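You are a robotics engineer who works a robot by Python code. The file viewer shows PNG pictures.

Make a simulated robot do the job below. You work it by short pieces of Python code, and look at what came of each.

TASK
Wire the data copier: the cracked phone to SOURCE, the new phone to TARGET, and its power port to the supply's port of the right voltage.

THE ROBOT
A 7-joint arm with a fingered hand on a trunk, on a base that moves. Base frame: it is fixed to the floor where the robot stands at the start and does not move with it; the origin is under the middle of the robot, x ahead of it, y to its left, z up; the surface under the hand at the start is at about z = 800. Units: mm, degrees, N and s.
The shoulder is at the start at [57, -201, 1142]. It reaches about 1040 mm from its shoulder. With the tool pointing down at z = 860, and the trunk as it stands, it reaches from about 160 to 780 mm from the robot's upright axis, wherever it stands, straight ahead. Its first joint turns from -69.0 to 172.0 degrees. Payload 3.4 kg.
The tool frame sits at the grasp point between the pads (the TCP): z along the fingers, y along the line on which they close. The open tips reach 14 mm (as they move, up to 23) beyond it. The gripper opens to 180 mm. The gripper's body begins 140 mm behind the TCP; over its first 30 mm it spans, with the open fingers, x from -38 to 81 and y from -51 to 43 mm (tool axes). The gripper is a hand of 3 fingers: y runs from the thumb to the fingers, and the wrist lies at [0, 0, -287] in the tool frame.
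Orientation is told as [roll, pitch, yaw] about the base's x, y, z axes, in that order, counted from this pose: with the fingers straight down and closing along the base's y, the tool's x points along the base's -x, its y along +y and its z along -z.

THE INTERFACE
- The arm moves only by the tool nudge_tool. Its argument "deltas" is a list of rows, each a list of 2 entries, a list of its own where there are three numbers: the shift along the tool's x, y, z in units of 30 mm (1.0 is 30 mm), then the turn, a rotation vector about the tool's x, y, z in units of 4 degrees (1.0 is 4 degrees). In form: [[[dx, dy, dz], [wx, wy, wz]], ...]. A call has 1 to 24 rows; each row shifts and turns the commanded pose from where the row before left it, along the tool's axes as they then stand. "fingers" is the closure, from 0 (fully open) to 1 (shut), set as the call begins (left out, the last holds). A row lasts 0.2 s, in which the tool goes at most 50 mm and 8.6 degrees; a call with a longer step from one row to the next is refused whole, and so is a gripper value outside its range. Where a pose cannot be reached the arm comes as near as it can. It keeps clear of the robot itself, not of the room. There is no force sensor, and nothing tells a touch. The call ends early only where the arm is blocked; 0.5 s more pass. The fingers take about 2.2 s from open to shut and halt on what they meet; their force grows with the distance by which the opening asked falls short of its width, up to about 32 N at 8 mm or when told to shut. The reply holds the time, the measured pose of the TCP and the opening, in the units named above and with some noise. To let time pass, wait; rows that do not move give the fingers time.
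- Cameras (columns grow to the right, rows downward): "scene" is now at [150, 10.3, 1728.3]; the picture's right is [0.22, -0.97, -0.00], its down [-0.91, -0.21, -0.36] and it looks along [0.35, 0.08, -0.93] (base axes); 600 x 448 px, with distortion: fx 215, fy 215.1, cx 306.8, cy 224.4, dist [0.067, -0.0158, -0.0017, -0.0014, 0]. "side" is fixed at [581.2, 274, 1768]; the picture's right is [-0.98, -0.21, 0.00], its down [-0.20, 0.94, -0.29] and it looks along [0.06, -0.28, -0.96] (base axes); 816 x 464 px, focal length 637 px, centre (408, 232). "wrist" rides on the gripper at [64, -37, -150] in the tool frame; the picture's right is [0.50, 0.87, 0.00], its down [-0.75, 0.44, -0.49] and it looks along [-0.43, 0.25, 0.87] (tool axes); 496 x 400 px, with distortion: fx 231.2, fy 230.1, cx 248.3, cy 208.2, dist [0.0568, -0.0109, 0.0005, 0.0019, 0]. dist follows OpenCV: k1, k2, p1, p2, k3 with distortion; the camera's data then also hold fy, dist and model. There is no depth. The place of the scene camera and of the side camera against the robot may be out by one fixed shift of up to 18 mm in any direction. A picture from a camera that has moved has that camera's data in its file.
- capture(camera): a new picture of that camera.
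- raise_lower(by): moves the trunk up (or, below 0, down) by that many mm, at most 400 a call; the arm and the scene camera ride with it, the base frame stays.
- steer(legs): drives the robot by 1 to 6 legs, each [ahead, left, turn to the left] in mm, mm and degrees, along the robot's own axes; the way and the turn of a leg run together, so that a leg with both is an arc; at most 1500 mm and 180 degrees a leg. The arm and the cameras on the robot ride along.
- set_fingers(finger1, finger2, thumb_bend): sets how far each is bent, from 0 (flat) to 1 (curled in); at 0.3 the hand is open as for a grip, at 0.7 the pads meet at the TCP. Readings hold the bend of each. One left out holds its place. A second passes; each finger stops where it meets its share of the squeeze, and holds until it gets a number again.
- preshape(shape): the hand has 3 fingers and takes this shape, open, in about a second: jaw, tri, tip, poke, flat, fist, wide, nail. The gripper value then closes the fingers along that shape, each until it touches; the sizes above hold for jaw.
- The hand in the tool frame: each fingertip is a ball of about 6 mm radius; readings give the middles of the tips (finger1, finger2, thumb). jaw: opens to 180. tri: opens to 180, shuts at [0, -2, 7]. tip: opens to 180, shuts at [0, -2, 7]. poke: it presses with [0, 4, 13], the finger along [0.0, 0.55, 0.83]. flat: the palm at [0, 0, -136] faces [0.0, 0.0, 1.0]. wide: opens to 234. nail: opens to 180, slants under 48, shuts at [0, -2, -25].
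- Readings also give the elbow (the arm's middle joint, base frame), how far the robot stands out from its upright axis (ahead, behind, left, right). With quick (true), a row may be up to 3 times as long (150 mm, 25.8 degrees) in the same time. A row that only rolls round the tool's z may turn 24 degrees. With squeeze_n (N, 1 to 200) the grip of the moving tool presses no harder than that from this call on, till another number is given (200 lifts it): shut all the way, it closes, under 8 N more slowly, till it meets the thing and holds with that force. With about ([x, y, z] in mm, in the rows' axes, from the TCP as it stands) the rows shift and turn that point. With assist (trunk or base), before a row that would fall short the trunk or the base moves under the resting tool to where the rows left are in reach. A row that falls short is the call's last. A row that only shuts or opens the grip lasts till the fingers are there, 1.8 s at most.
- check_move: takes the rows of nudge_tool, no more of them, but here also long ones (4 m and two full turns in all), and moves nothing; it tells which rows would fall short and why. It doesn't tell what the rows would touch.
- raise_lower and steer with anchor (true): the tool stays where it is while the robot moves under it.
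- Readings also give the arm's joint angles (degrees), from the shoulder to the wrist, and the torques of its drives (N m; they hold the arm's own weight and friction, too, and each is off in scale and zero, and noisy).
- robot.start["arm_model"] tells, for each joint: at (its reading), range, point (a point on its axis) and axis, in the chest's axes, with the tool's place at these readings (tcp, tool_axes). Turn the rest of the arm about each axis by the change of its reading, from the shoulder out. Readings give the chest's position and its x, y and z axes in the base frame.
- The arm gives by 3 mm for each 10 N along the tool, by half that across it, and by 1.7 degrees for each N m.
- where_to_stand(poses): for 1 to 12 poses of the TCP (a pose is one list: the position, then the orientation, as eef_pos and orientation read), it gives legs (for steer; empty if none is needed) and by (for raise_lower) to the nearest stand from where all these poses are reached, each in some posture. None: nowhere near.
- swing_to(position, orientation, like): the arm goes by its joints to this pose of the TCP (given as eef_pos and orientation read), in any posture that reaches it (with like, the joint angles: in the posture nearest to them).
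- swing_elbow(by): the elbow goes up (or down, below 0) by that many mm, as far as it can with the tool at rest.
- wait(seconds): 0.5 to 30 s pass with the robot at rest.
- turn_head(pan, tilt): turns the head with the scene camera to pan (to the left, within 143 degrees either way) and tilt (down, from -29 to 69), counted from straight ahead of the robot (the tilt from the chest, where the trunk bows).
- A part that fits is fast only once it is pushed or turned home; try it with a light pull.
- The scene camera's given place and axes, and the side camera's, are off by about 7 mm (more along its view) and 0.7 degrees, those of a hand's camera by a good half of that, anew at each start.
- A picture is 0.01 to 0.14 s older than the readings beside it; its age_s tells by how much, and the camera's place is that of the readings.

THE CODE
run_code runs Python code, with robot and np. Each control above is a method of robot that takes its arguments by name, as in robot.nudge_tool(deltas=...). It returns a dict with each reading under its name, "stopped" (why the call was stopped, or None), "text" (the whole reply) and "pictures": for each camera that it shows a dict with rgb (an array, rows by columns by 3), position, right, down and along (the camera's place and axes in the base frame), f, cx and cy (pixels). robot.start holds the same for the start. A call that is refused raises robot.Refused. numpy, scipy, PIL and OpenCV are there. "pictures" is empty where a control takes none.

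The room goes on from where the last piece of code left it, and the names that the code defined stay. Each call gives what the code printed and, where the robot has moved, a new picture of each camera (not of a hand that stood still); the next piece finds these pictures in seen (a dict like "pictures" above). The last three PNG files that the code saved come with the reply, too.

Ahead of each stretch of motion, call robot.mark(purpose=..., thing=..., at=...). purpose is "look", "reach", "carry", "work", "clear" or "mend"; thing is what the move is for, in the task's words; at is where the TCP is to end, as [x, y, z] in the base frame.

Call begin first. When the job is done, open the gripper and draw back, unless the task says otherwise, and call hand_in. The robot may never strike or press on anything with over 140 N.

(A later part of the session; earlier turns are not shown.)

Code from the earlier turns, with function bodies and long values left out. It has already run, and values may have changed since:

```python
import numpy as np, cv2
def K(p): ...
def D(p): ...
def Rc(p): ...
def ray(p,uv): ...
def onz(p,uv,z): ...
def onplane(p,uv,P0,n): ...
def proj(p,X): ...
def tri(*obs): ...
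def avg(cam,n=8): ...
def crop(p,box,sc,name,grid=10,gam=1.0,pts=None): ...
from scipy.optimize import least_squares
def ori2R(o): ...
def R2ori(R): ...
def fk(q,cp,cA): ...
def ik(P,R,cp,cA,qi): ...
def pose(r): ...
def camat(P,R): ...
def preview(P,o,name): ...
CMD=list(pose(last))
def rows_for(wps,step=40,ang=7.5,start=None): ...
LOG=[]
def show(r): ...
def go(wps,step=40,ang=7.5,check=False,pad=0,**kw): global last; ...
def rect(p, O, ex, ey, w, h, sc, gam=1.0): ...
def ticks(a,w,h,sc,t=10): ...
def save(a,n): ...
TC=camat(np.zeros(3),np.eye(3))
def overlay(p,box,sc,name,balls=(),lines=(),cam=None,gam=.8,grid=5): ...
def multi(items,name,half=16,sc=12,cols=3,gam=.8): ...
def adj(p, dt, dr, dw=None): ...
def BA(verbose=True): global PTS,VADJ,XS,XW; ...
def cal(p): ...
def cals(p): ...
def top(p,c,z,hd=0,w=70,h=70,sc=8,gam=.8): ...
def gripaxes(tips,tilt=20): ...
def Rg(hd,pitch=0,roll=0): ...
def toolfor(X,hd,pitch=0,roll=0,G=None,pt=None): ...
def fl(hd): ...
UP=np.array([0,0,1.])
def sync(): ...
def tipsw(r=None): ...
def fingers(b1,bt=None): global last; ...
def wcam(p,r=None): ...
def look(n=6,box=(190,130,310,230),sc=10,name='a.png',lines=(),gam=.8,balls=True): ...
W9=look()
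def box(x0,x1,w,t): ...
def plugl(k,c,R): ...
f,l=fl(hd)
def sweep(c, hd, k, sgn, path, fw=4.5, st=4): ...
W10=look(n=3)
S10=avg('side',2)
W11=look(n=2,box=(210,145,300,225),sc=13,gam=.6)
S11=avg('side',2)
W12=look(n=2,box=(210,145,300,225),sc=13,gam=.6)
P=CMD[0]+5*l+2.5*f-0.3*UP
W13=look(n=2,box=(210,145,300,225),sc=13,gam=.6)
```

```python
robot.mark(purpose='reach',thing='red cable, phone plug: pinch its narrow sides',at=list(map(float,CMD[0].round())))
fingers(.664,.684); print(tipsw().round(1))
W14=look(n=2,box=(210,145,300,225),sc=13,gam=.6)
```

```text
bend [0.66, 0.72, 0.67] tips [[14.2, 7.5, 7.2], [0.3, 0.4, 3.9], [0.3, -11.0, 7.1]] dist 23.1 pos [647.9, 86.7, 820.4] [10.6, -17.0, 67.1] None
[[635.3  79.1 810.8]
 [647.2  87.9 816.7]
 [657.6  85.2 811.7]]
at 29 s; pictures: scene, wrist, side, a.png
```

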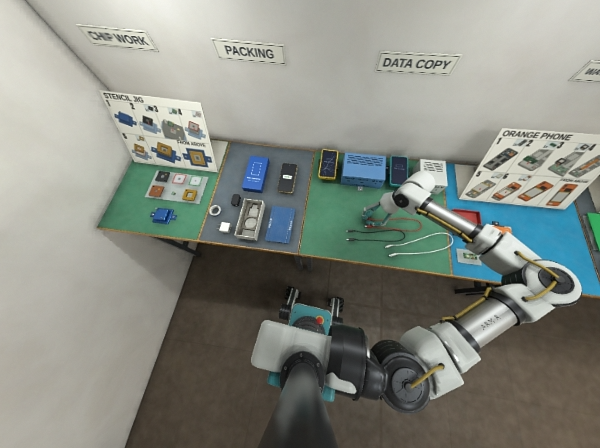

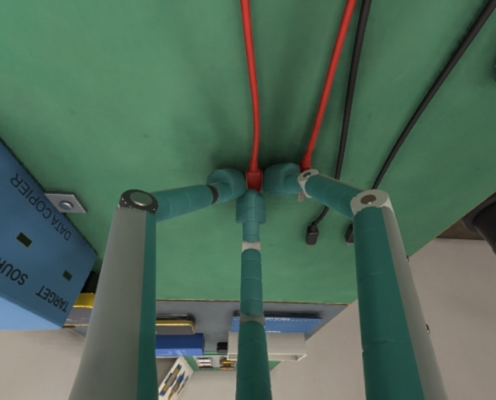

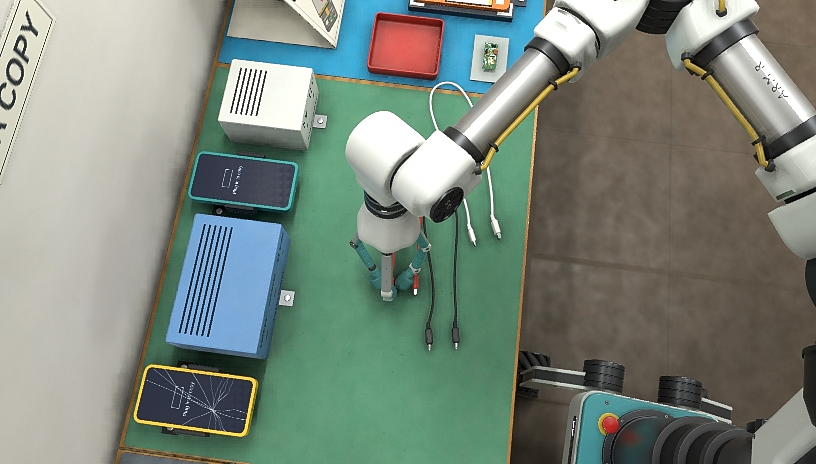

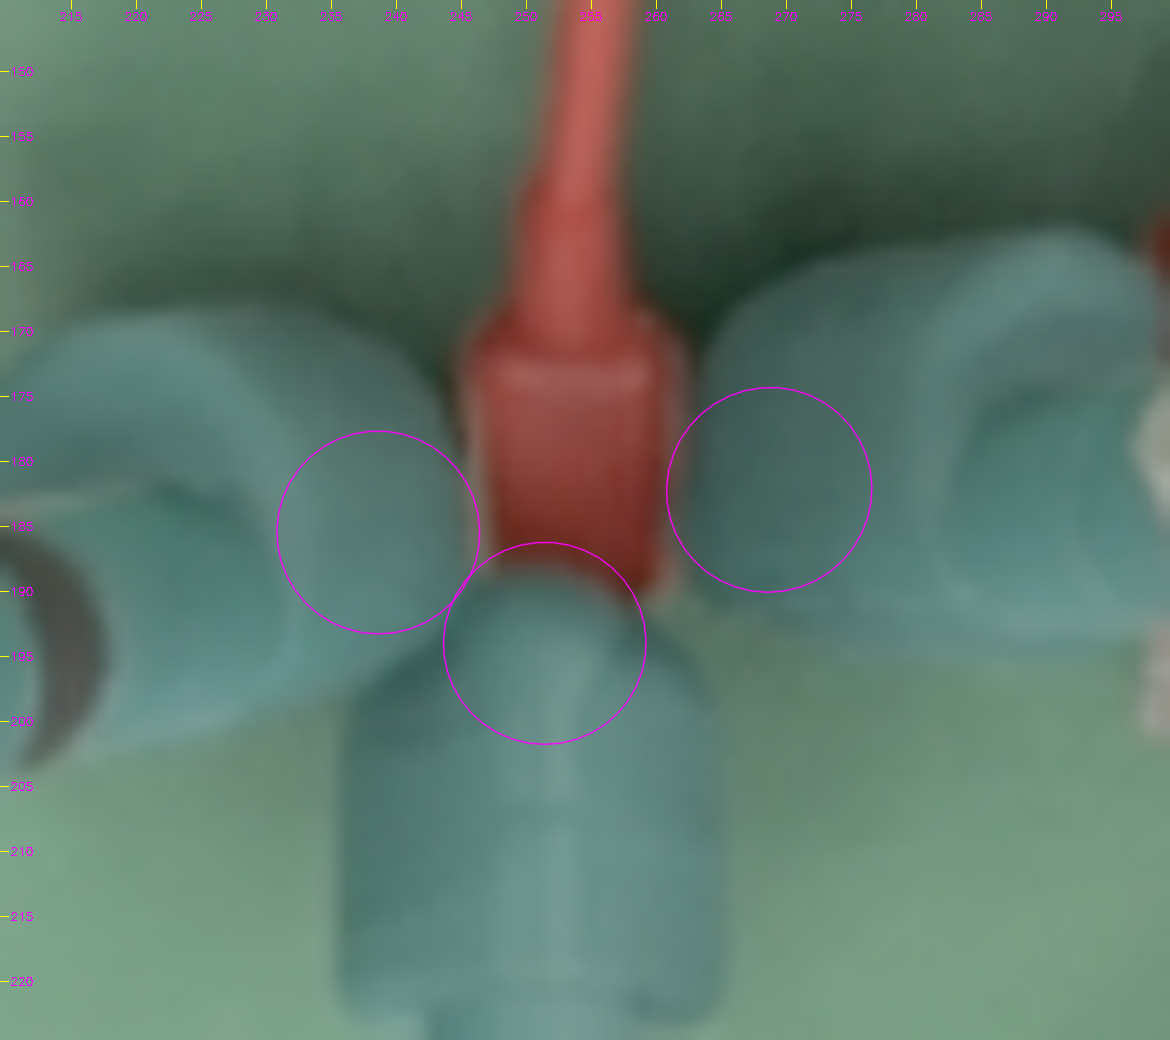

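```python
r=robot.set_fingers(finger2=0.0); last=r; LOG.append(r); show(r); print(r['bend'],tipsw().round(1))
W15=look(n=2,box=(210,145,300,225),sc=13,gam=.6)
```

```text
t 30.4 pos [647.9, 86.7, 820.3] ori [10.6, -17.0, 67.1] w 8.5 stop None
 tips [[14.2, 7.5, 7.2], [-96.8, 54.9, -1.1], [0.3, -11.0, 7.1]] q [105.1, 53.1, -105.4, 111.2, 105.7, -65.7, -105.8] tq [18.5, -1.94, 11.75, -0.83, -0.53, 0.21, -0.27] cmd [646.6  86.8 818.9] [ 10.5 -17.1  67.2]
[0.66, 0.21, 0.68] [[635.3  79.1 810.7]
 [633.1 189.9 859.3]
 [657.6  85.2 811.6]]
at 30 s; pictures: scene, wrist, side, a.png
```

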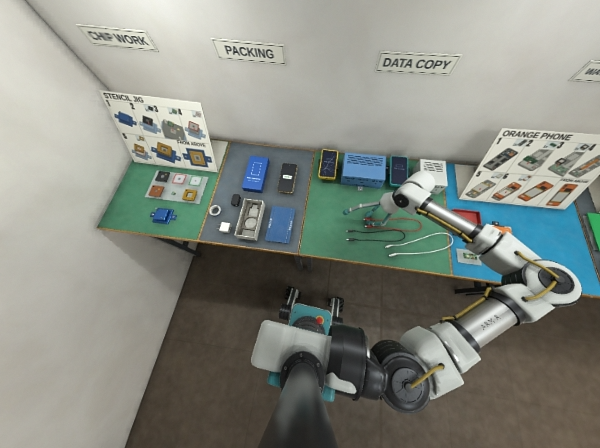

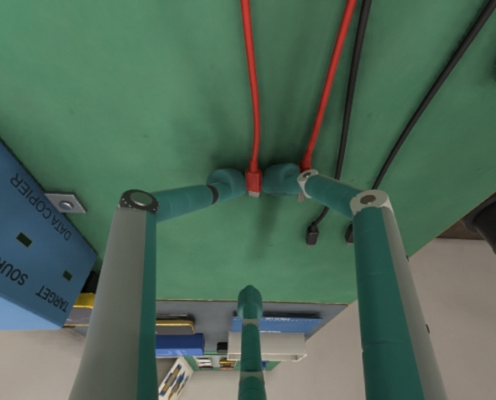

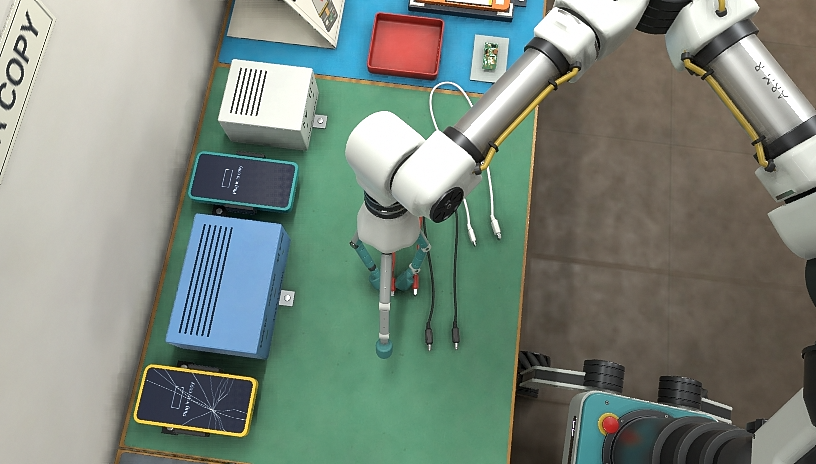

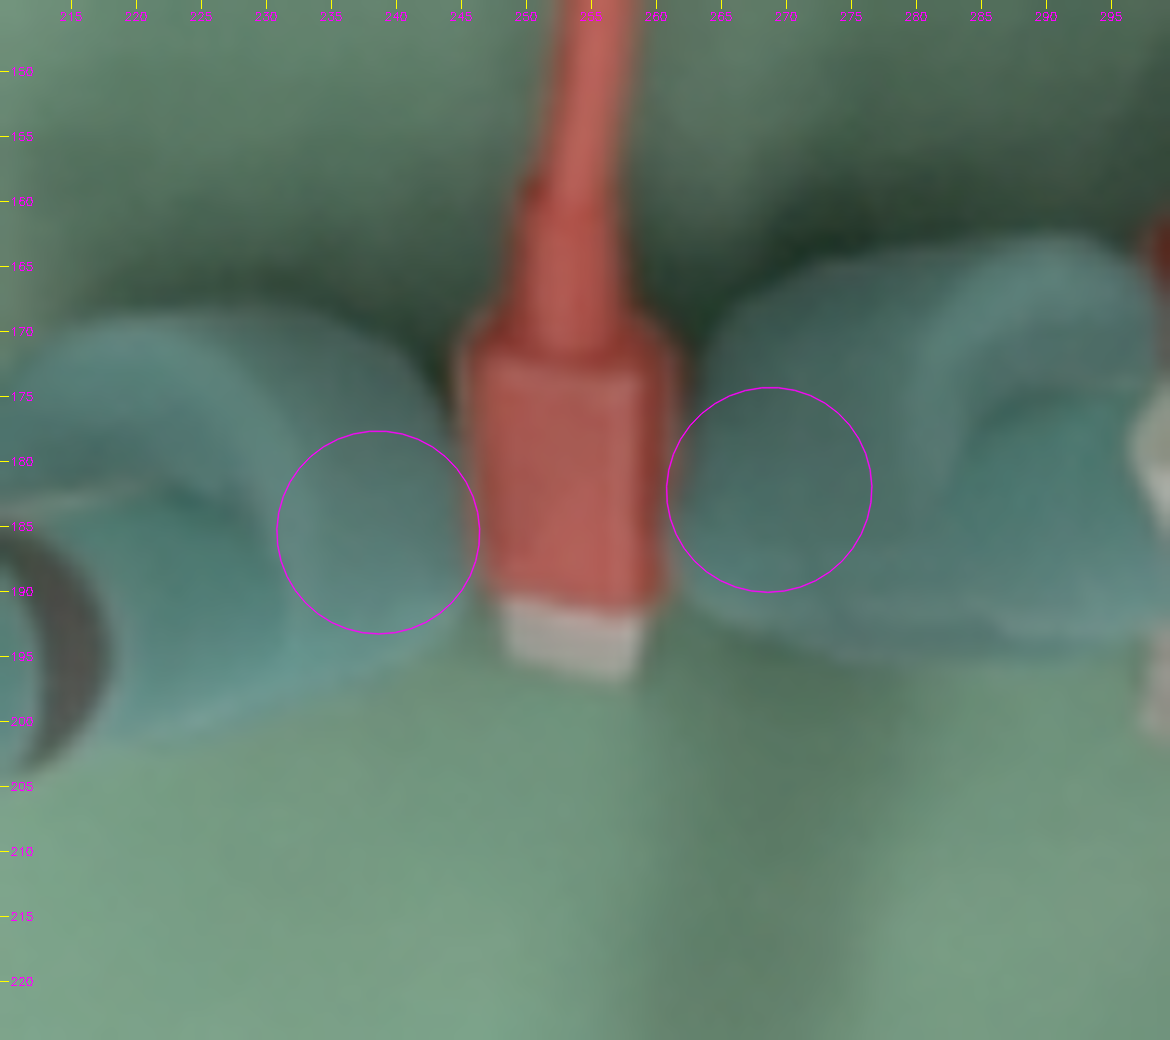

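```python
r=go([(CMD[0]-3.5*UP,CMD[1],1.8)]); print(r['bend'],tipsw().round(1))
W16=look(n=2,box=(210,145,300,225),sc=13,gam=.6)
```

```text
t 31.5 pos [645.7, 86.2, 817.9] ori [10.6, -17.0, 67.1] w 8.4 stop None
 tips [[13.6, 8.1, 8.1], [-119.7, 69.1, -15.1], [-0.7, -11.1, 7.8]] q [104.9, 53.1, -105.4, 111.1, 105.5, -65.6, -105.9] tq [16.8, -3.24, 10.28, -1.25, -0.56, 0.3, -0.29] cmd [646.6  86.8 815.4] [ 10.5 -17.1  67.2]
[0.66, 0.0, 0.69] [[632.7  79.6 807.7]
 [627.1 209.6 879.2]
 [655.8  85.7 808.8]]
at 31 s; pictures: scene, wrist, side, a.png
```

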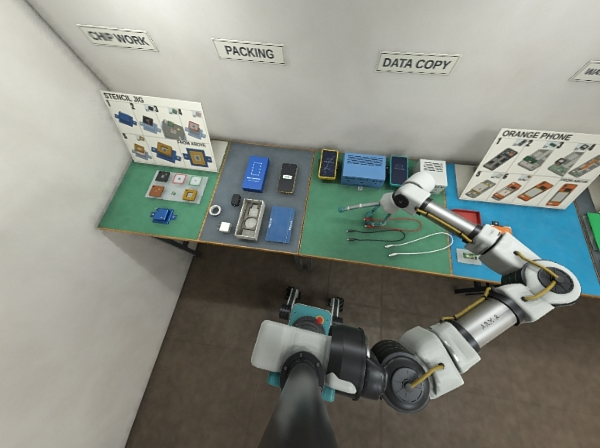

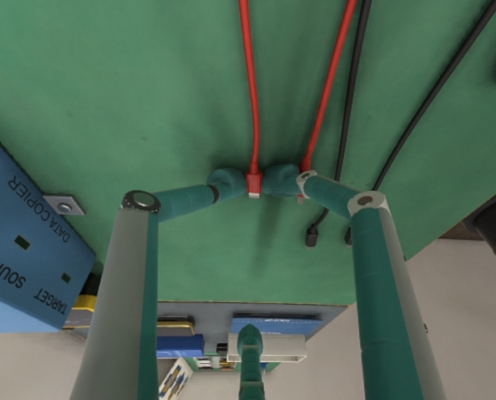

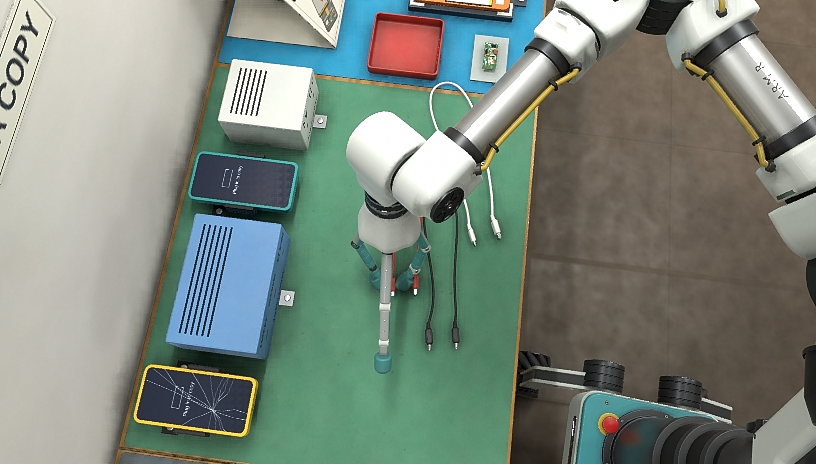

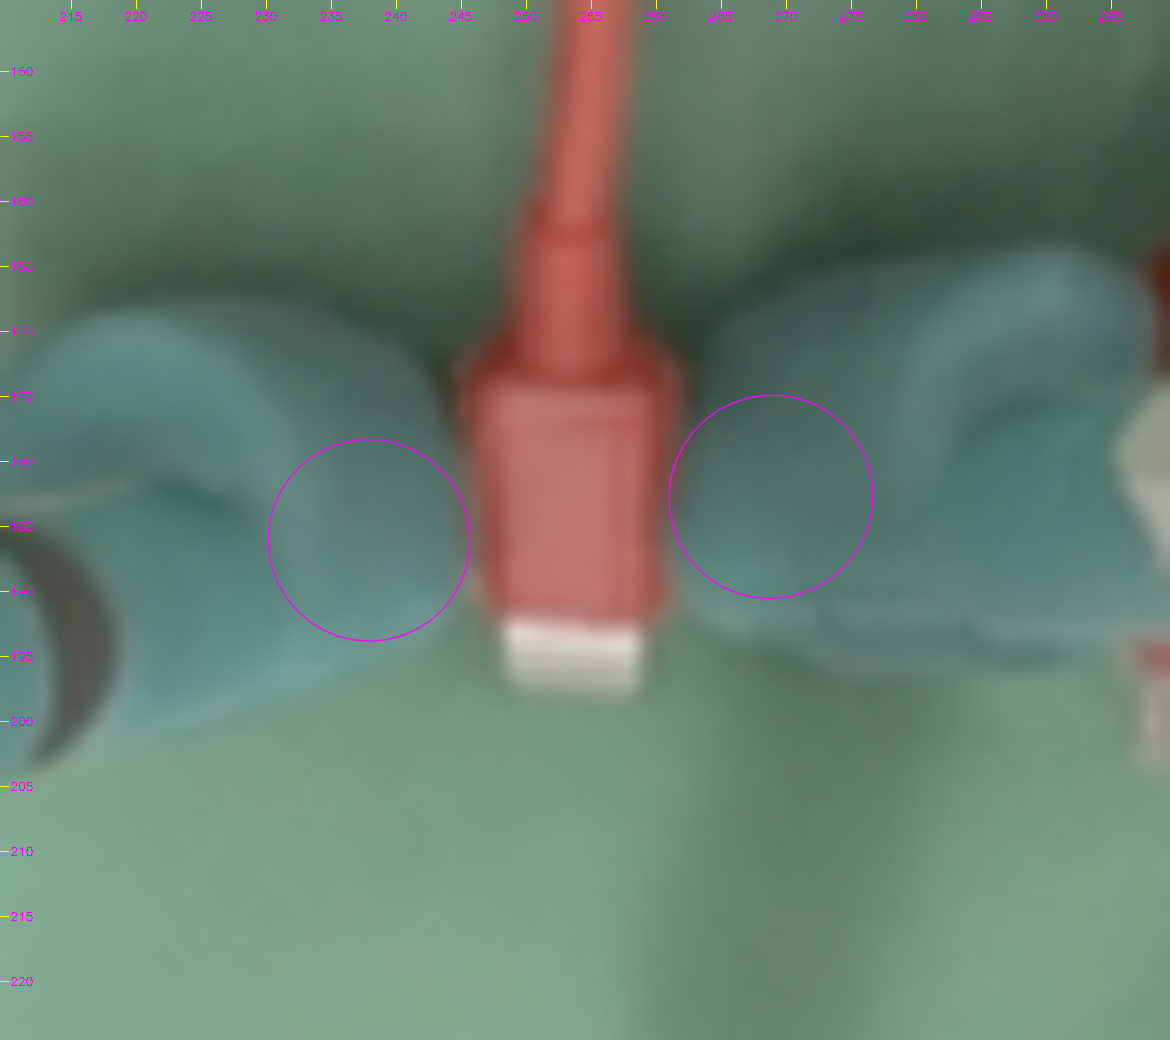

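```python
fingers(.70,.69); print(tipsw().round(1))
W17=look(n=3,box=(225,155,280,210),sc=20,gam=.7,balls=False); R17=last
```

```text
bend [0.67, 0.0, 0.7] tips [[8.8, 7.7, 9.8], [-118.6, 69.3, -15.5], [-0.1, -6.4, 7.4]] dist 16.8 pos [647.3, 86.2, 820.0] [10.3, -17.1, 67.3] None
[[636.4  84.3 809.5]
 [627.6 208.5 881.3]
 [652.9  86.7 812. ]]
at 33 s; pictures: scene, wrist, side, a.png
```

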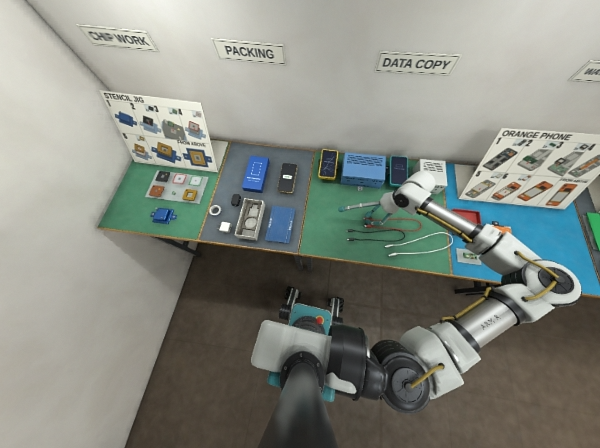

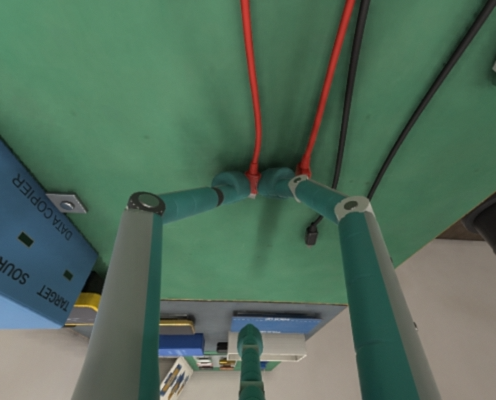

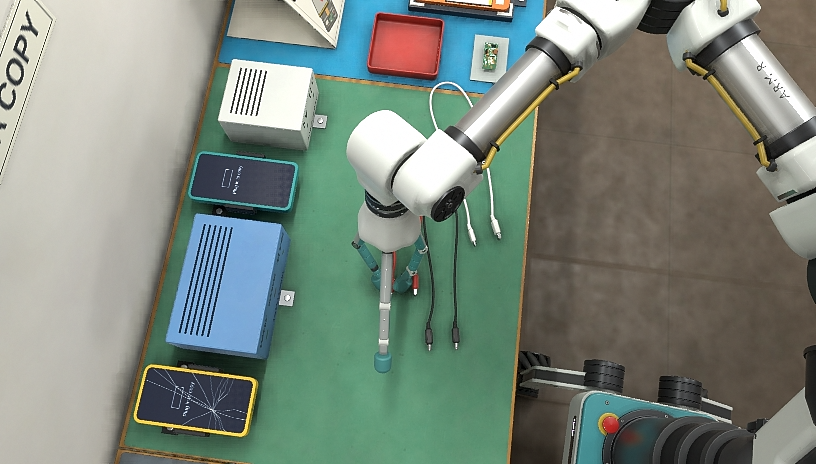

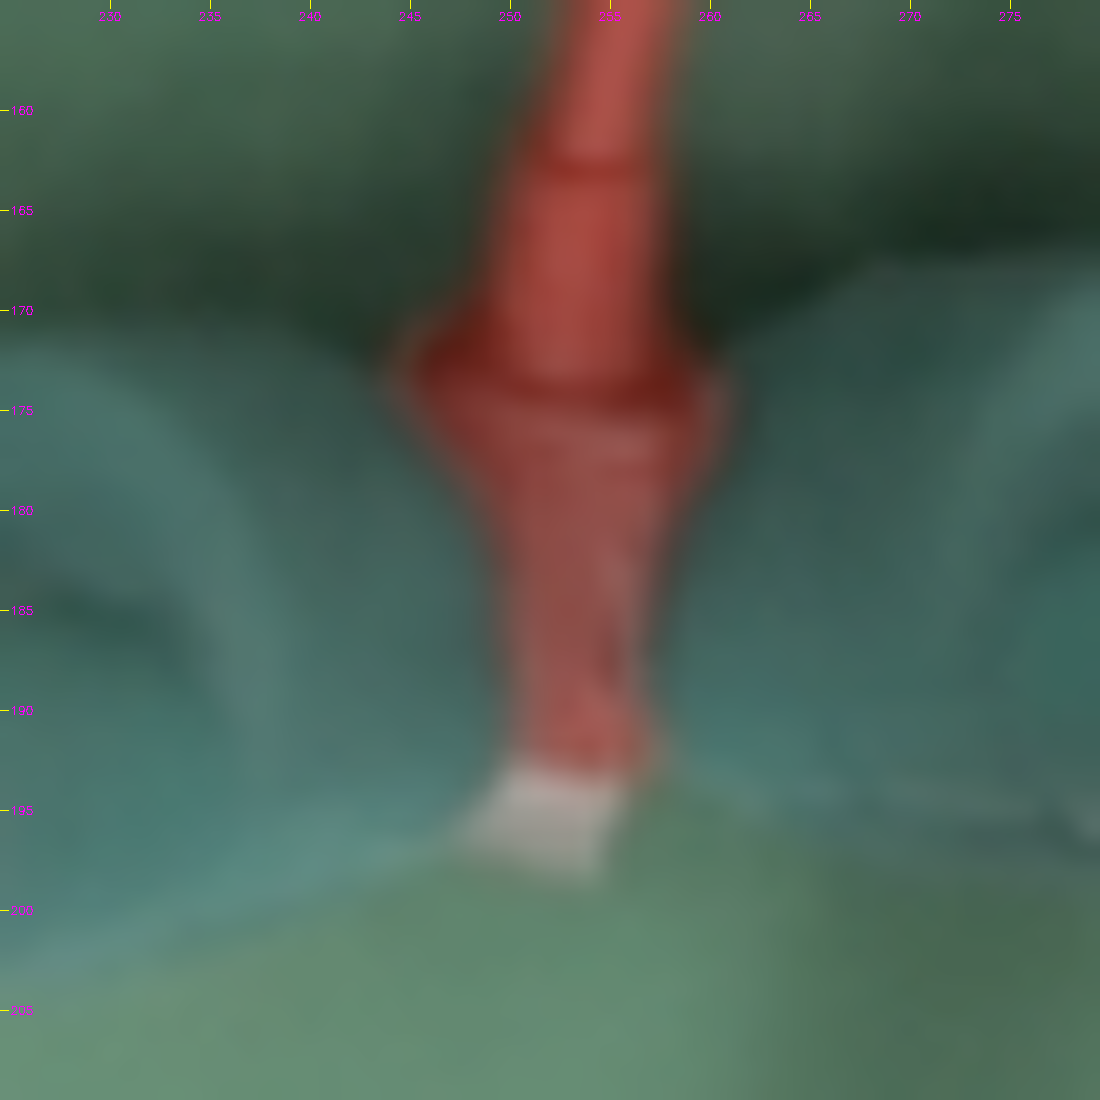

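```python
robot.mark(purpose='mend',thing='red cable, phone plug: reseat the pinch',at=list(map(float,CMD[0].round())))
fingers(.673,.673); print(tipsw().round(1),last['joint torques'])
W18=look(n=3,box=(225,155,280,210),sc=20,gam=.7,balls=False)
```

```text
bend [0.67, 0.0, 0.67] tips [[12.6, 7.4, 7.1], [-118.6, 69.3, -15.5], [-0.4, -15.7, 8.0]] dist 26.5 pos [650.2, 84.8, 820.3] [10.0, -17.2, 67.3] None
[[638.3  78.5 811.1]
 [630.3 207.2 881.4]
 [664.5  82.6 810.3]] [14.59, -2.79, 8.17, 1.55, 0.52, -0.37, -0.18]
at 34 s; pictures: scene, wrist, side, a.png
```

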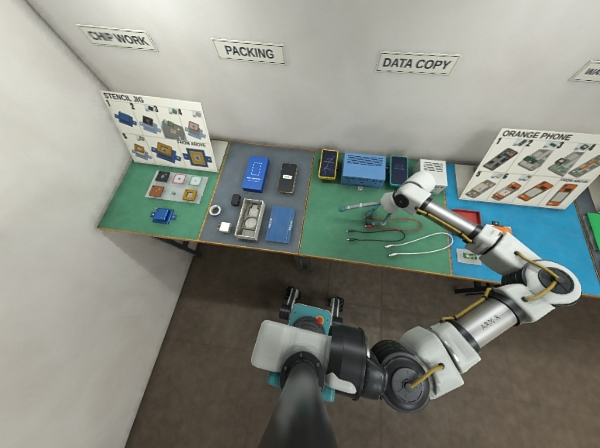

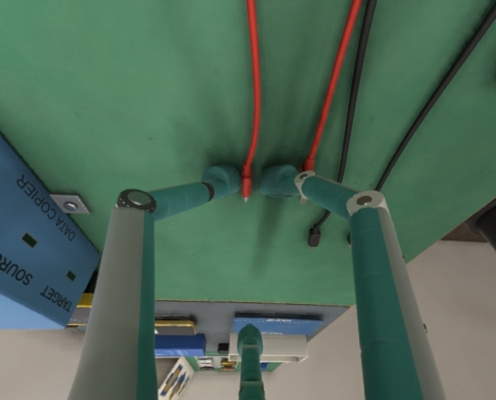

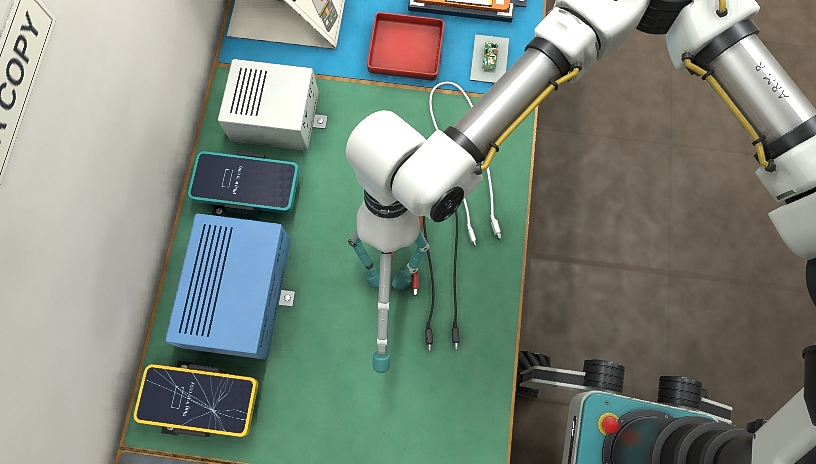

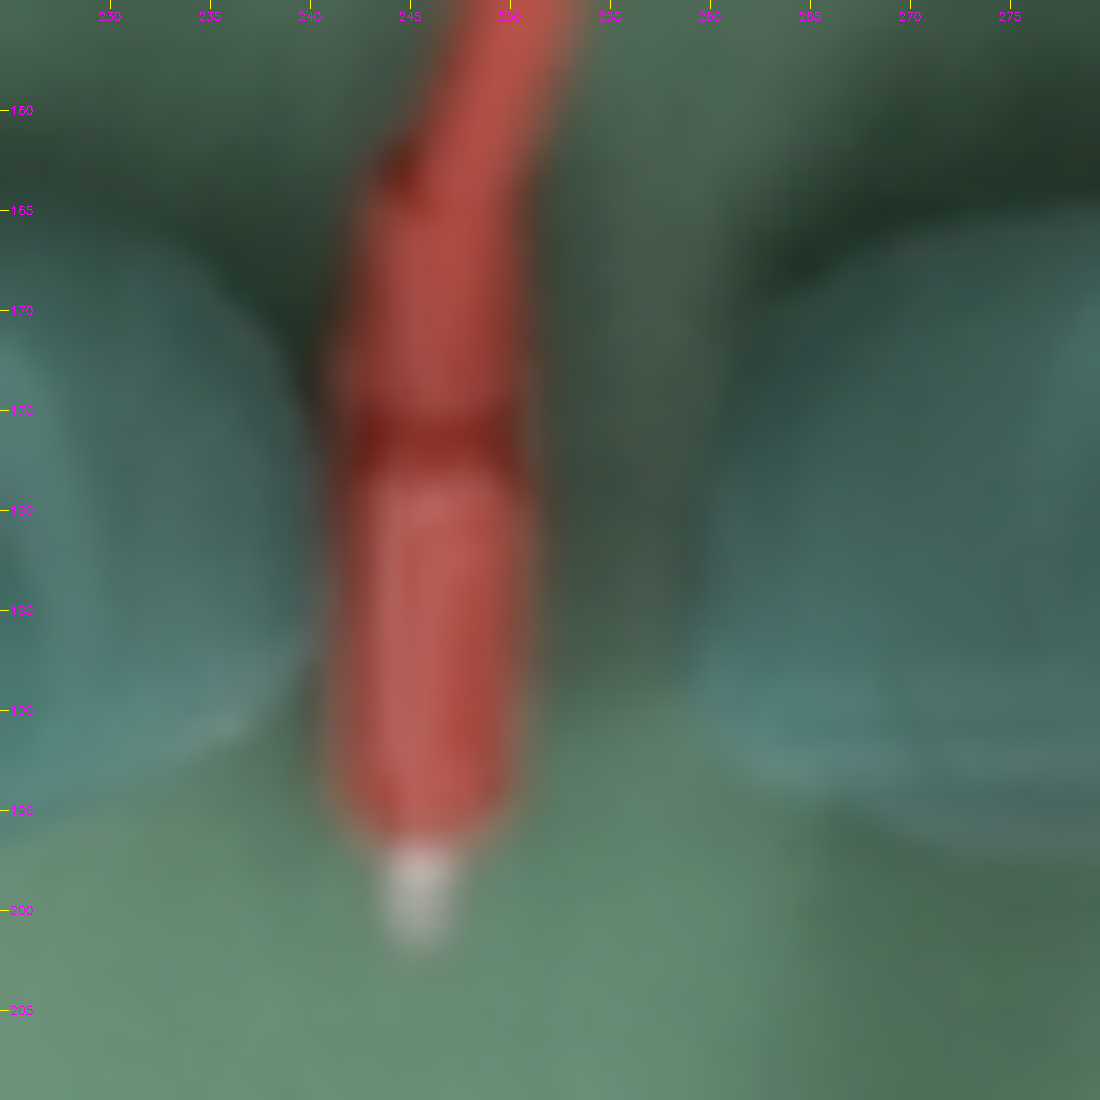

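```python
def sub(p,b,sc,gam=.6):
    a=p['rgb'][b[1]:b[3],b[0]:b[2]]; a=(255*(a/255.)**gam).astype(np.uint8); return cv2.resize(a,None,fx=sc,fy=sc,interpolation=cv2.INTER_CUBIC)
b=(110,150,400,220)
save(np.vstack([sub(p,b,4) for p in (W9,W10,W15,W16,W17,W18)]),'a.png')
S18=avg('side',3)
save(np.hstack([sub(p,(345,230,435,310),7) for p in (S10,S18)]),'b.png')
for r in LOG[-9:]: print(r['eef_pos'],r['joint torques'],r['fingertips'][0],r['fingertips'][2],r['chest position'])
```

```text
[665.4, 87.5, 819.1] [17.67, -1.92, 10.3, -0.54, -0.37, 0.0, -0.25] [20.8, 12.4, 7.0] [-0.1, -24.1, 7.0] [121.3, 240.6, 1144.6]
[656.3, 85.3, 820.8] [18.43, -1.83, 11.78, -0.72, -0.63, 0.25, -0.22] [20.8, 12.4, 7.0] [0.5, -24.3, 6.6] [121.7, 240.6, 1144.6]
[652.1, 84.3, 819.8] [18.55, -1.72, 11.81, -0.67, -0.6, 0.25, -0.2] [20.8, 12.4, 7.0] [0.5, -24.3, 6.6] [121.7, 240.5, 1144.6]
[647.9, 86.6, 820.3] [18.21, -2.25, 11.98, -0.65, -0.63, 0.27, -0.2] [20.8, 12.4, 7.0] [0.5, -24.3, 6.6] [121.7, 240.5, 1144.6]
[647.9, 86.7, 820.4] [18.66, -2.46, 11.84, -1.03, -0.56, 0.23, -0.26] [14.2, 7.5, 7.2] [0.3, -11.0, 7.1] [121.6, 240.5, 1144.6]
[647.9, 86.7, 820.3] [18.5, -1.94, 11.75, -0.83, -0.53, 0.21, -0.27] [14.2, 7.5, 7.2] [0.3, -11.0, 7.1] [121.7, 240.5, 1144.6]
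[645.7, 86.2, 817.9] [16.8, -3.24, 10.28, -1.25, -0.56, 0.3, -0.29] [13.6, 8.1, 8.1] [-0.7, -11.1, 7.8] [120.9, 240.5, 1144.7]
[647.3, 86.2, 820.0] [14.69, -3.14, 8.79, -0.75, -0.62, 0.52, -0.22] [8.8, 7.7, 9.8] [-0.1, -6.4, 7.4] [120.4, 239.4, 1144.5]
[650.2, 84.8, 820.3] [14.59, -2.79, 8.17, 1.55, 0.52, -0.37, -0.18] [12.6, 7.4, 7.1] [-0.4, -15.7, 8.0] [120.6, 240.3, 1144.1]
at 34 s; pictures: a.png, b.png
```

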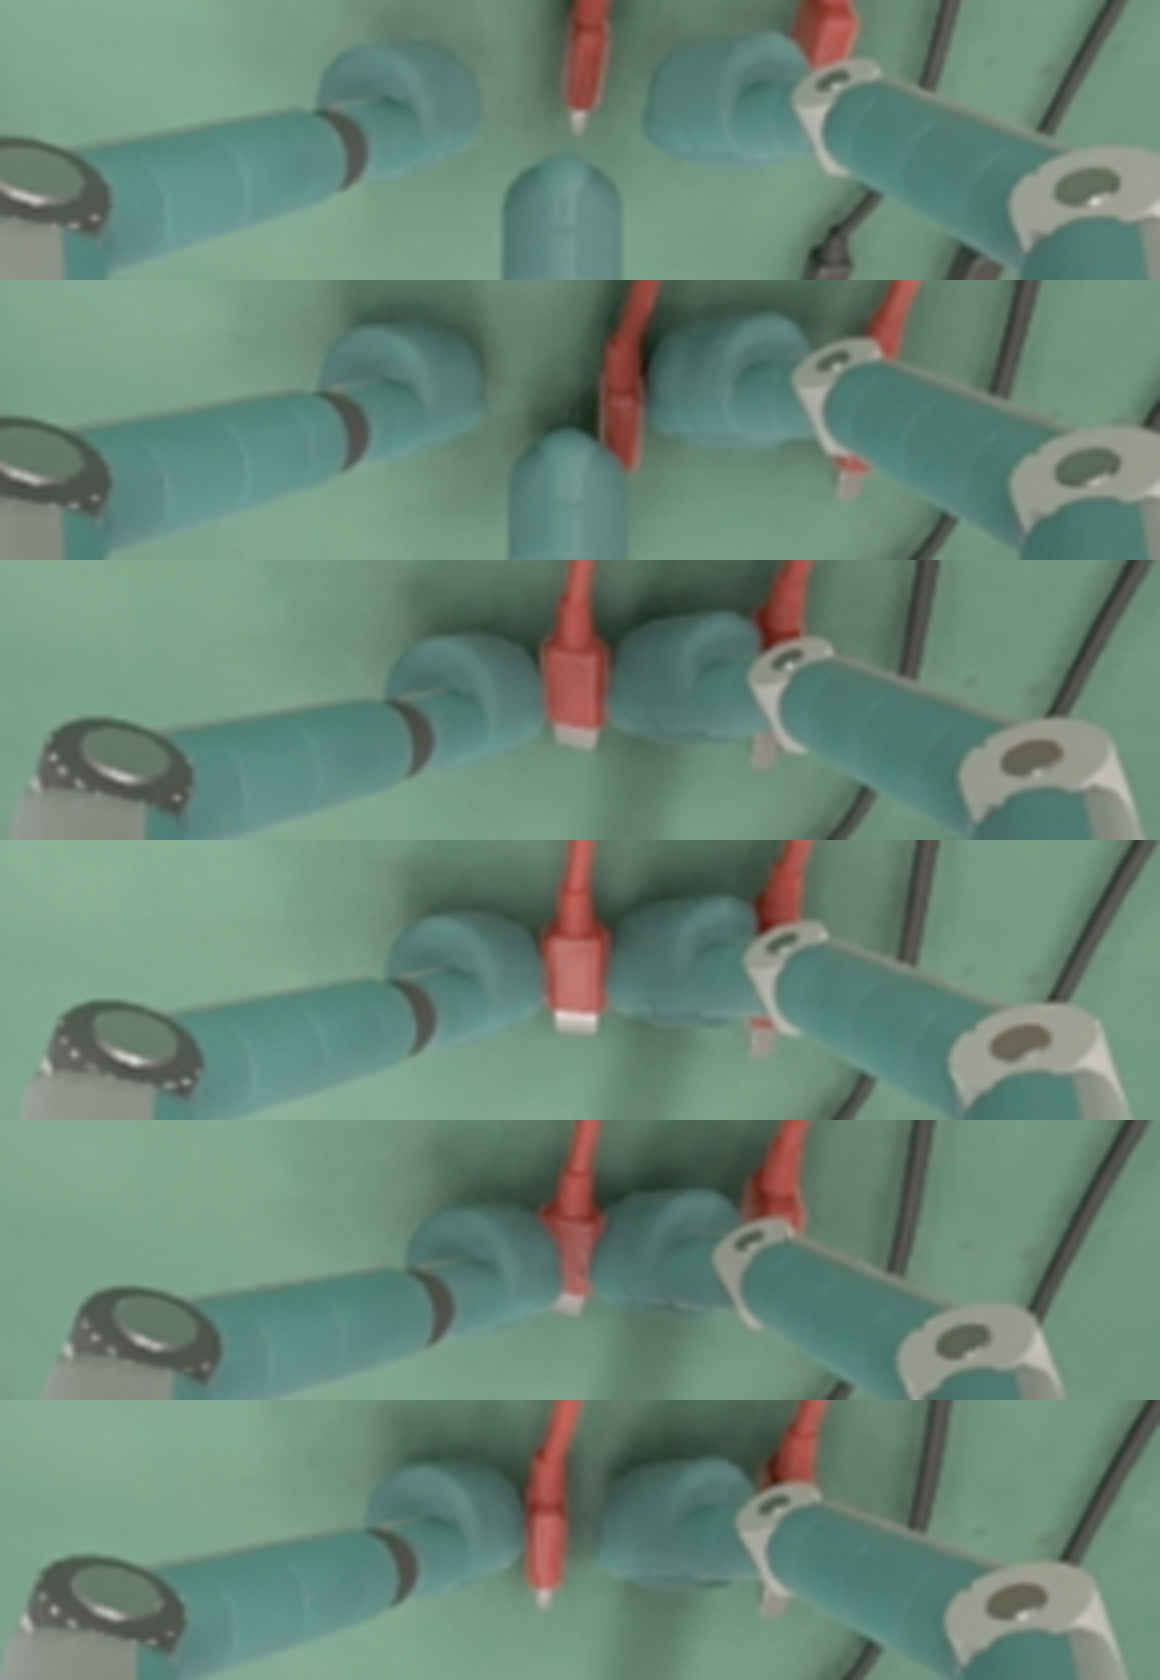

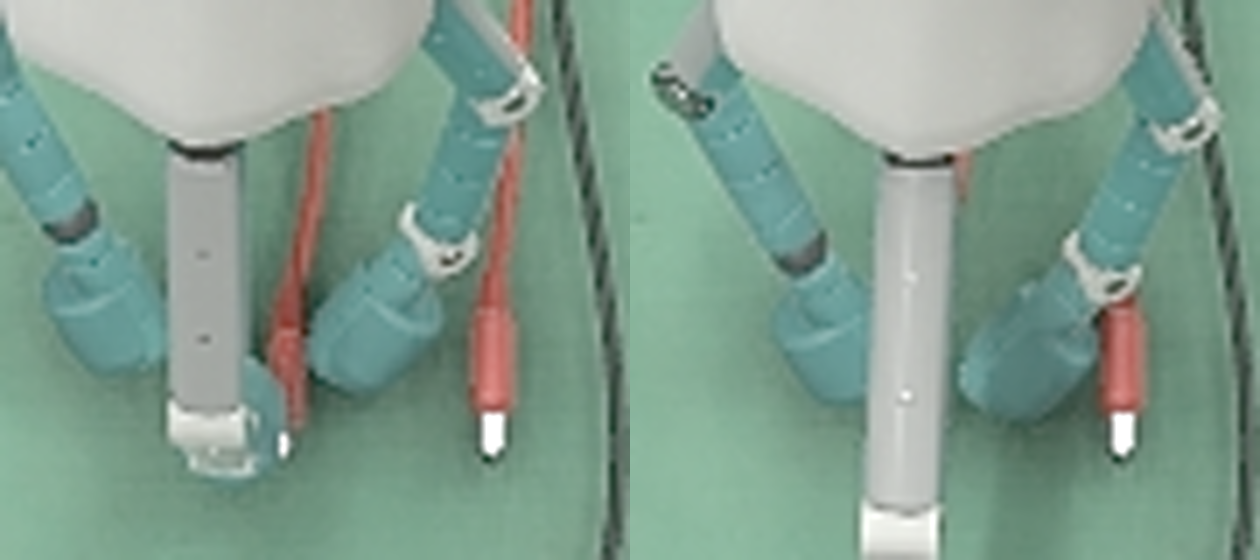

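```python
def jac(r):
    q=np.array(r['joint angles']); J=[]
    p0=fk(q,r['chest position'],r['chest axes'])[0]
    for i in range(7):
        d=q.copy(); d[i]+=.01; J.append((fk(d,r['chest position'],r['chest axes'])[0]-p0)/np.radians(.01)/1000)
    return np.array(J)
def force(r,t0):
    J=jac(r); w=1/np.array([.8,.6,.5,.35,.12,.1,.05]); dt=np.array(r['joint torques'])-t0
    F=np.linalg.lstsq(-J*w[:,None],dt*w,rcond=None)[0]; return F.round(1),(dt+J@F).round(1)
t0=np.array([19.3,-2.1,11.9,-1.0,-.55,.2,-.25])
for r in LOG[-9:]: print(r['eef_pos'],force(r,t0))
def blob(p,uv,r=8,dark=True,ch=None):
    u,v=int(round(uv[0])),int(round(uv[1])); a=p['f32'][max(0,v-r):v+r+1,max(0,u-r):u+r+1]; g=a.mean(2) if ch is None else a[...,ch]
    bg=np.median(np.r_[g[0],g[-1],g[:,0],g[:,-1]]); d=(bg-g) if dark else (g-bg); d=np.clip(d/d.max()-.25,0,.5)
    Y,X=np.mgrid[:g.shape[0],:g.shape[1]]; return np.array([max(0,u-r)+(X*d).sum()/d.sum(),max(0,v-r)+(Y*d).sum()/d.sum()])
for nm,p in(('10',W10),('13',W13),('15',W15),('16',W16),('17',W17),('18',W18)):
    q=cal(p); u=proj(q,PTS['M']); print(nm,(blob(p,u,12,ch=2)-u).round(2))
```

```text
[665.4, 87.5, 819.1] (array([ 0.5, -0.4,  3.2]), array([ 0.2,  0.4, -0.2,  0.1,  0. ,  0. ,  0. ]))
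[656.3, 85.3, 820.8] (array([-0.3, -0.3,  1. ]), array([-0.4,  0.4,  0.2,  0.3, -0. ,  0. ,  0. ]))
[652.1, 84.3, 819.8] (array([-0.2, -0.3,  0.8]), array([-0.4,  0.5,  0.2,  0.3, -0. ,  0. ,  0.1]))
[647.9, 86.6, 820.3] (array([-0.3, -0.5,  1.1]), array([-0.6,  0.1,  0.4,  0.3, -0.1, -0. ,  0.1]))
[647.9, 86.7, 820.4] (array([-0.2, -0.3,  0.8]), array([-0.3, -0.2,  0.2, -0. , -0. , -0. , -0. ]))
[647.9, 86.7, 820.3] (array([-0. , -0.3,  0.9]), array([-0.4,  0.3,  0.2,  0.1, -0. ,  0. , -0. ]))
[645.7, 86.2, 817.9] (array([-1.1, -1.4,  5.4]), array([-0.1, -0.5,  0.1, -0.3,  0. , -0. , -0. ]))
[647.3, 86.2, 820.0] (array([-2.1, -2.9, 10. ]), array([-0.2,  0.2,  0.1,  0.1, -0. ,  0. ,  0. ]))
[650.2, 84.8, 820.3] (array([ 3.4, -2.4,  7.5]), array([ 0.2,  0.6, -0.2,  0.5, -0.1,  0. ,  0.1]))
10 [-1.37  0.99]
13 [-2.99  0.47]
15 [-3.12  0.38]
16 [0.05 0.22]
17 [-0.91  0.69]
18 [-3.78  1.22]
at 34 s; pictures: none, as the robot has not moved
```

```python
def track(p0,p1,u0,u1,r=9):
    g0=p0['f32'].mean(2).astype(np.float32); g1=p1['f32'].mean(2).astype(np.float32)
    T=cv2.getRectSubPix(g0,(2*r+1,2*r+1),tuple(map(float,u0))); T=(T-T.mean())/T.std()
    def e(u):
        A=cv2.getRectSubPix(g1,(2*r+1,2*r+1),tuple(map(float,u))); A=(A-A.mean())/A.std(); return (A-T).ravel()
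    best=min(((np.sum(e(u1+np.array([a,b]))**2),a,b) for a in range(-5,6) for b in range(-5,6)))
    rr=least_squares(e,u1+np.array(best[1:]),diff_step=1e-3); return rr.x,np.mean(rr.fun**2)
q0_=cal(W15)
feat={'M':onplane(q0_,(24,239),PTS['M'],[1,.076,0]),'L':onplane(q0_,(67,275),PTS['M'],[1,.076,0]),'scr':onz(q0_,(65,205),808),'b1':onz(q0_,(312,236),811),'blue':onz(q0_,(311,320),810),'gold':onz(q0_,(194,321),810)}
cm={'10':[664.8,86.6,816.5],'11':[656.8,85.6,820],'12':[651.9,84.9,819.2],'13':[646.6,86.8,818.9],'15':[646.6,86.8,818.9],'16':[646.6,86.8,815.4],'17':[646.6,86.8,815.4],'18':[646.6,86.8,815.4]}
for nm,p in(('10',W10),('11',W11),('12',W12),('13',W13),('16',W16),('17',W17),('18',W18)):
    q=cal(p); ob=[]
    for k,X in feat.items():
        u,e=track(W15,p,proj(q0_,X),proj(q,X))
        if e<.12: ob.append((X,u))
    def ff(x):
        qq=adj(q,np.zeros(3),x[3:]); qq['position']=qq['position']+x[:3]; return np.r_[(proj(qq,[a for a,b in ob])-[b for a,b in ob]).ravel()/.15,x[3:]/.15]
    rr=least_squares(ff,np.zeros(6)); qq=adj(q,np.zeros(3),rr.x[3:]); qq['position']=qq['position']+rr.x[:3]
    tc=cal(TC); Rt=Rc(qq).T@Rc(tc); Pt=qq['position']-Rt@tc['position']; Pr=q['position']-(Rc(q).T@Rc(tc))@tc['position']
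    print(nm,len(ob),'true-15',(Pt-[647.9,86.7,820.3]).round(1),'read-15',(Pr-[647.9,86.7,820.3]).round(1),'cmd-15',(np.array(cm[nm])-cm['15']).round(1),round(rr.cost,1))
```

```text
10 4 true-15 [17.4 -0.6 -0.6] read-15 [17.5  0.8 -1.2] cmd-15 [18.2 -0.2 -2.4] 1.5
11 5 true-15 [ 9.4 -2.2  1.1] read-15 [ 8.4 -1.4  0.5] cmd-15 [10.2 -1.2  1.1] 4.2
12 5 true-15 [ 7.3 -4.   1.2] read-15 [ 4.2 -2.4 -0.5] cmd-15 [ 5.3 -1.9  0.3] 500.3
13 6 true-15 [-0.  -0.1 -0. ] read-15 [ 0.  -0.1  0. ] cmd-15 [0. 0. 0.] 0.3
16 6 true-15 [-0.6 -0.7 -1.9] read-15 [-2.2 -0.5 -2.4] cmd-15 [ 0.   0.  -3.5] 1.0
17 6 true-15 [ 2.4 -3.5  1.5] read-15 [-0.6 -0.5 -0.3] cmd-15 [ 0.   0.  -3.5] 808.9
18 6 true-15 [ 2.2 -1.2 -0.6] read-15 [ 2.3 -1.9  0. ] cmd-15 [ 0.   0.  -3.5] 1.1
at 34 s; pictures: none, as the robot has not moved
```

```python
q=cal(W18); a=onz(q,(245.5,202.3),811); b=onz(q,(246.3,179),813); print(a,b,np.degrees(np.arctan2(*(a-b)[1::-1])))
robot.mark(purpose='mend',thing='red cable, phone plug: roll it flat again',at=[663,88,830])
r=go([(CMD[0]+8*UP,CMD[1],8),(CMD[0]+16*UP-10*l,CMD[1],12)])
r=robot.set_fingers(finger1=.62,finger2=.72,thumb_bend=.62); last=r; LOG.append(r); print(r['bend'])
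```

```text
[651.69117992 102.28151736 811.        ] [655.27515971  74.57487142 813.        ] 97.3705402983749
t 35.2 pos [655.5, 87.8, 832.2] ori [10.6, -17.1, 67.2] w 9.0 stop None
 tips [[12.6, 7.4, 7.1], [-118.6, 69.3, -15.5], [0.3, -14.0, 9.3]] q [107.5, 52.2, -105.7, 109.8, 107.8, -66.7, -106.6] tq [19.21, -2.99, 12.17, -1.47, -0.44, 0.12, -0.26] cmd [656.5  88.1 831.4] [ 10.5 -17.1  67.2]
[0.62, 0.58, 0.62]
at 37 s; pictures: scene, wrist, side
```

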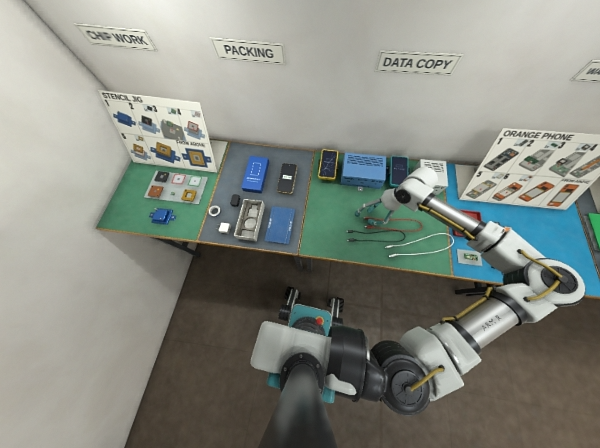

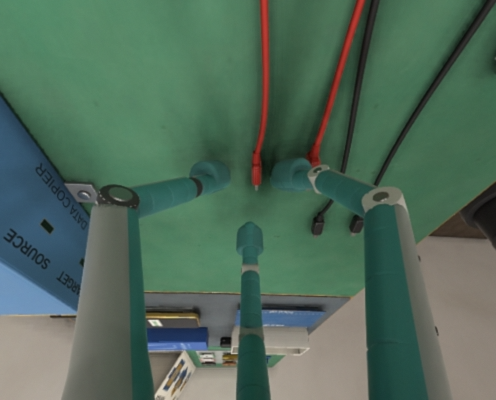

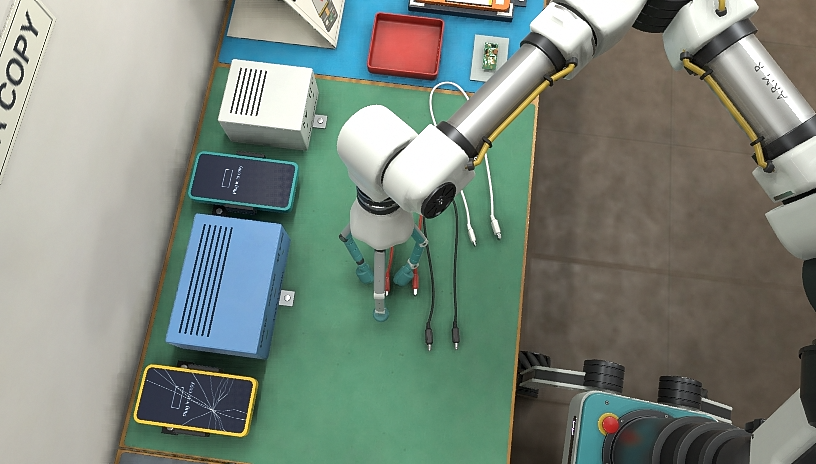

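```python
W19=look(n=3,box=(225,140,290,205),sc=16,gam=.7,balls=False); q=cal(W19)
u=blob(W19,(256,187),5,dark=False,ch=2); print(u)
```

```text
[255.72164286 187.95516112]
at 37 s; pictures: a.png
```

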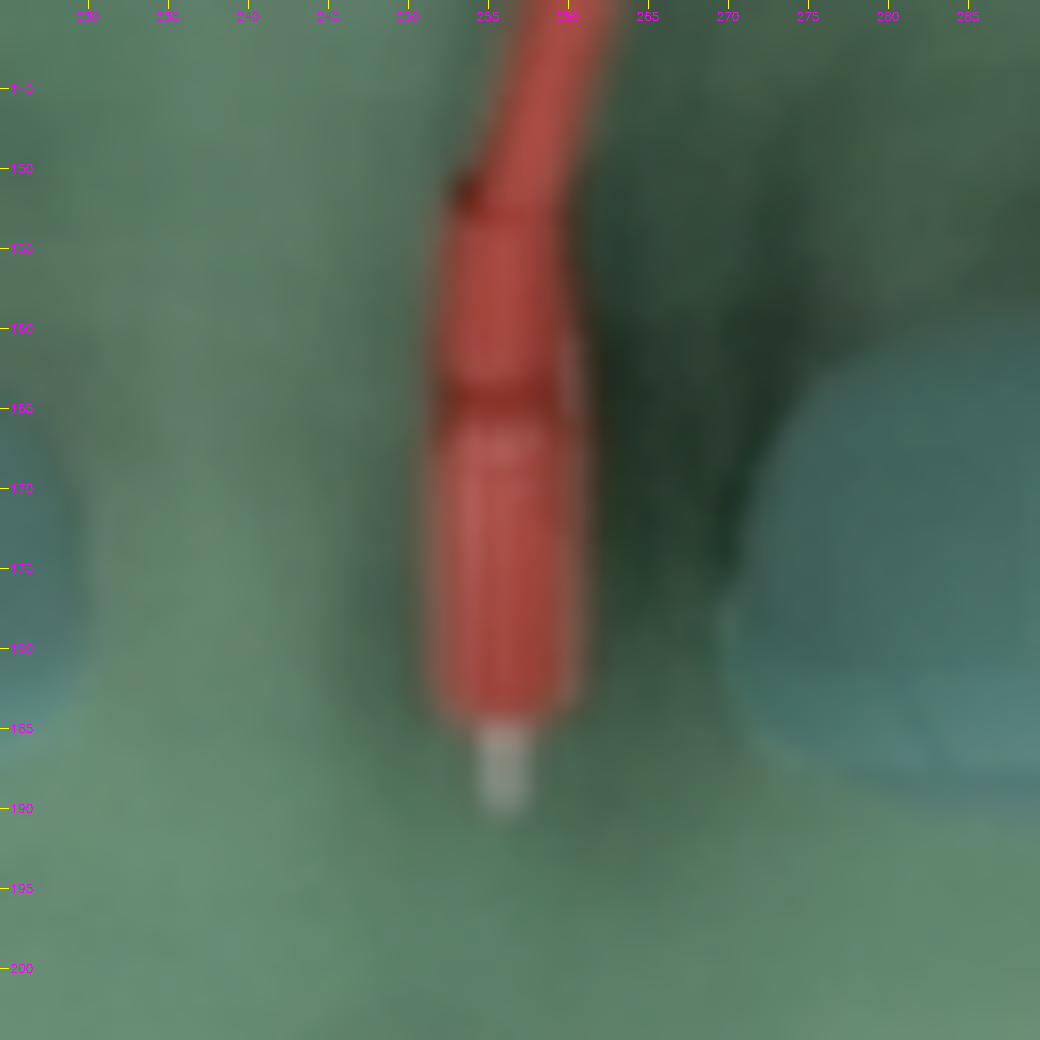

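```python
def ccam(p):
    q=camat(*CMD); q['rgb']=p['rgb']; q['f32']=p['f32']; return cal(q)
q=ccam(W19); a=onz(q,(255.9,190.5),811); b=onz(q,(255.9,166.3),813); print(a,b,np.degrees(np.arctan2(*(a-b)[1::-1])))
hd=98; f,l=fl(hd); c=a-17*f; print(c)
pathC=[(-6.5,24),(-6.5,15.2),(0.5,15.2),(5.5,14.4),(10.5,14.0),(12.3,13.4)]
w=sweep(c,hd,'C',-1,pathC,fw=5.5,st=2.8); print(w[-1][0])
robot.mark(purpose='mend',thing='red cable, phone plug: roll it flat and pin it',at=list(map(float,w[-1][0].round())))
r=go(w); print(tipsw().round(1),force(r,t0))
W20=look(n=2,box=(210,145,300,225),sc=13,gam=.6)
```

```text
[649.55992628 101.33585528 811.        ] [654.7953817   73.78410718 813.        ] 100.75921809013126
[651.92586899  84.50129812 811.        ]
[642.60844549  86.04980421 818.58675856]
t 39.1 pos [642.4, 86.0, 818.5] ori [10.5, -17.2, 67.7] w 26.6 stop None
 tips [[20.8, 11.5, 7.1], [-0.3, 0.1, 4.6], [0.2, -25.4, 6.7]] q [106.1, 53.7, -105.9, 112.2, 106.0, -65.7, -106.0] tq [17.34, -2.02, 11.1, -0.22, -0.37, 0.01, -0.24] cmd [642.6  86.  818.6] [ 10.5 -17.1  67.7]
[[623.7  73.7 807.7]
 [642.1  87.9 814.3]
 [665.6  79.9 807.7]] (array([ 0.8, -0.4,  2.3]), array([-0.6,  0.3,  0.3,  0.3, -0.1,  0. ,  0. ]))
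at 40 s; pictures: scene, wrist, side, a.png
```

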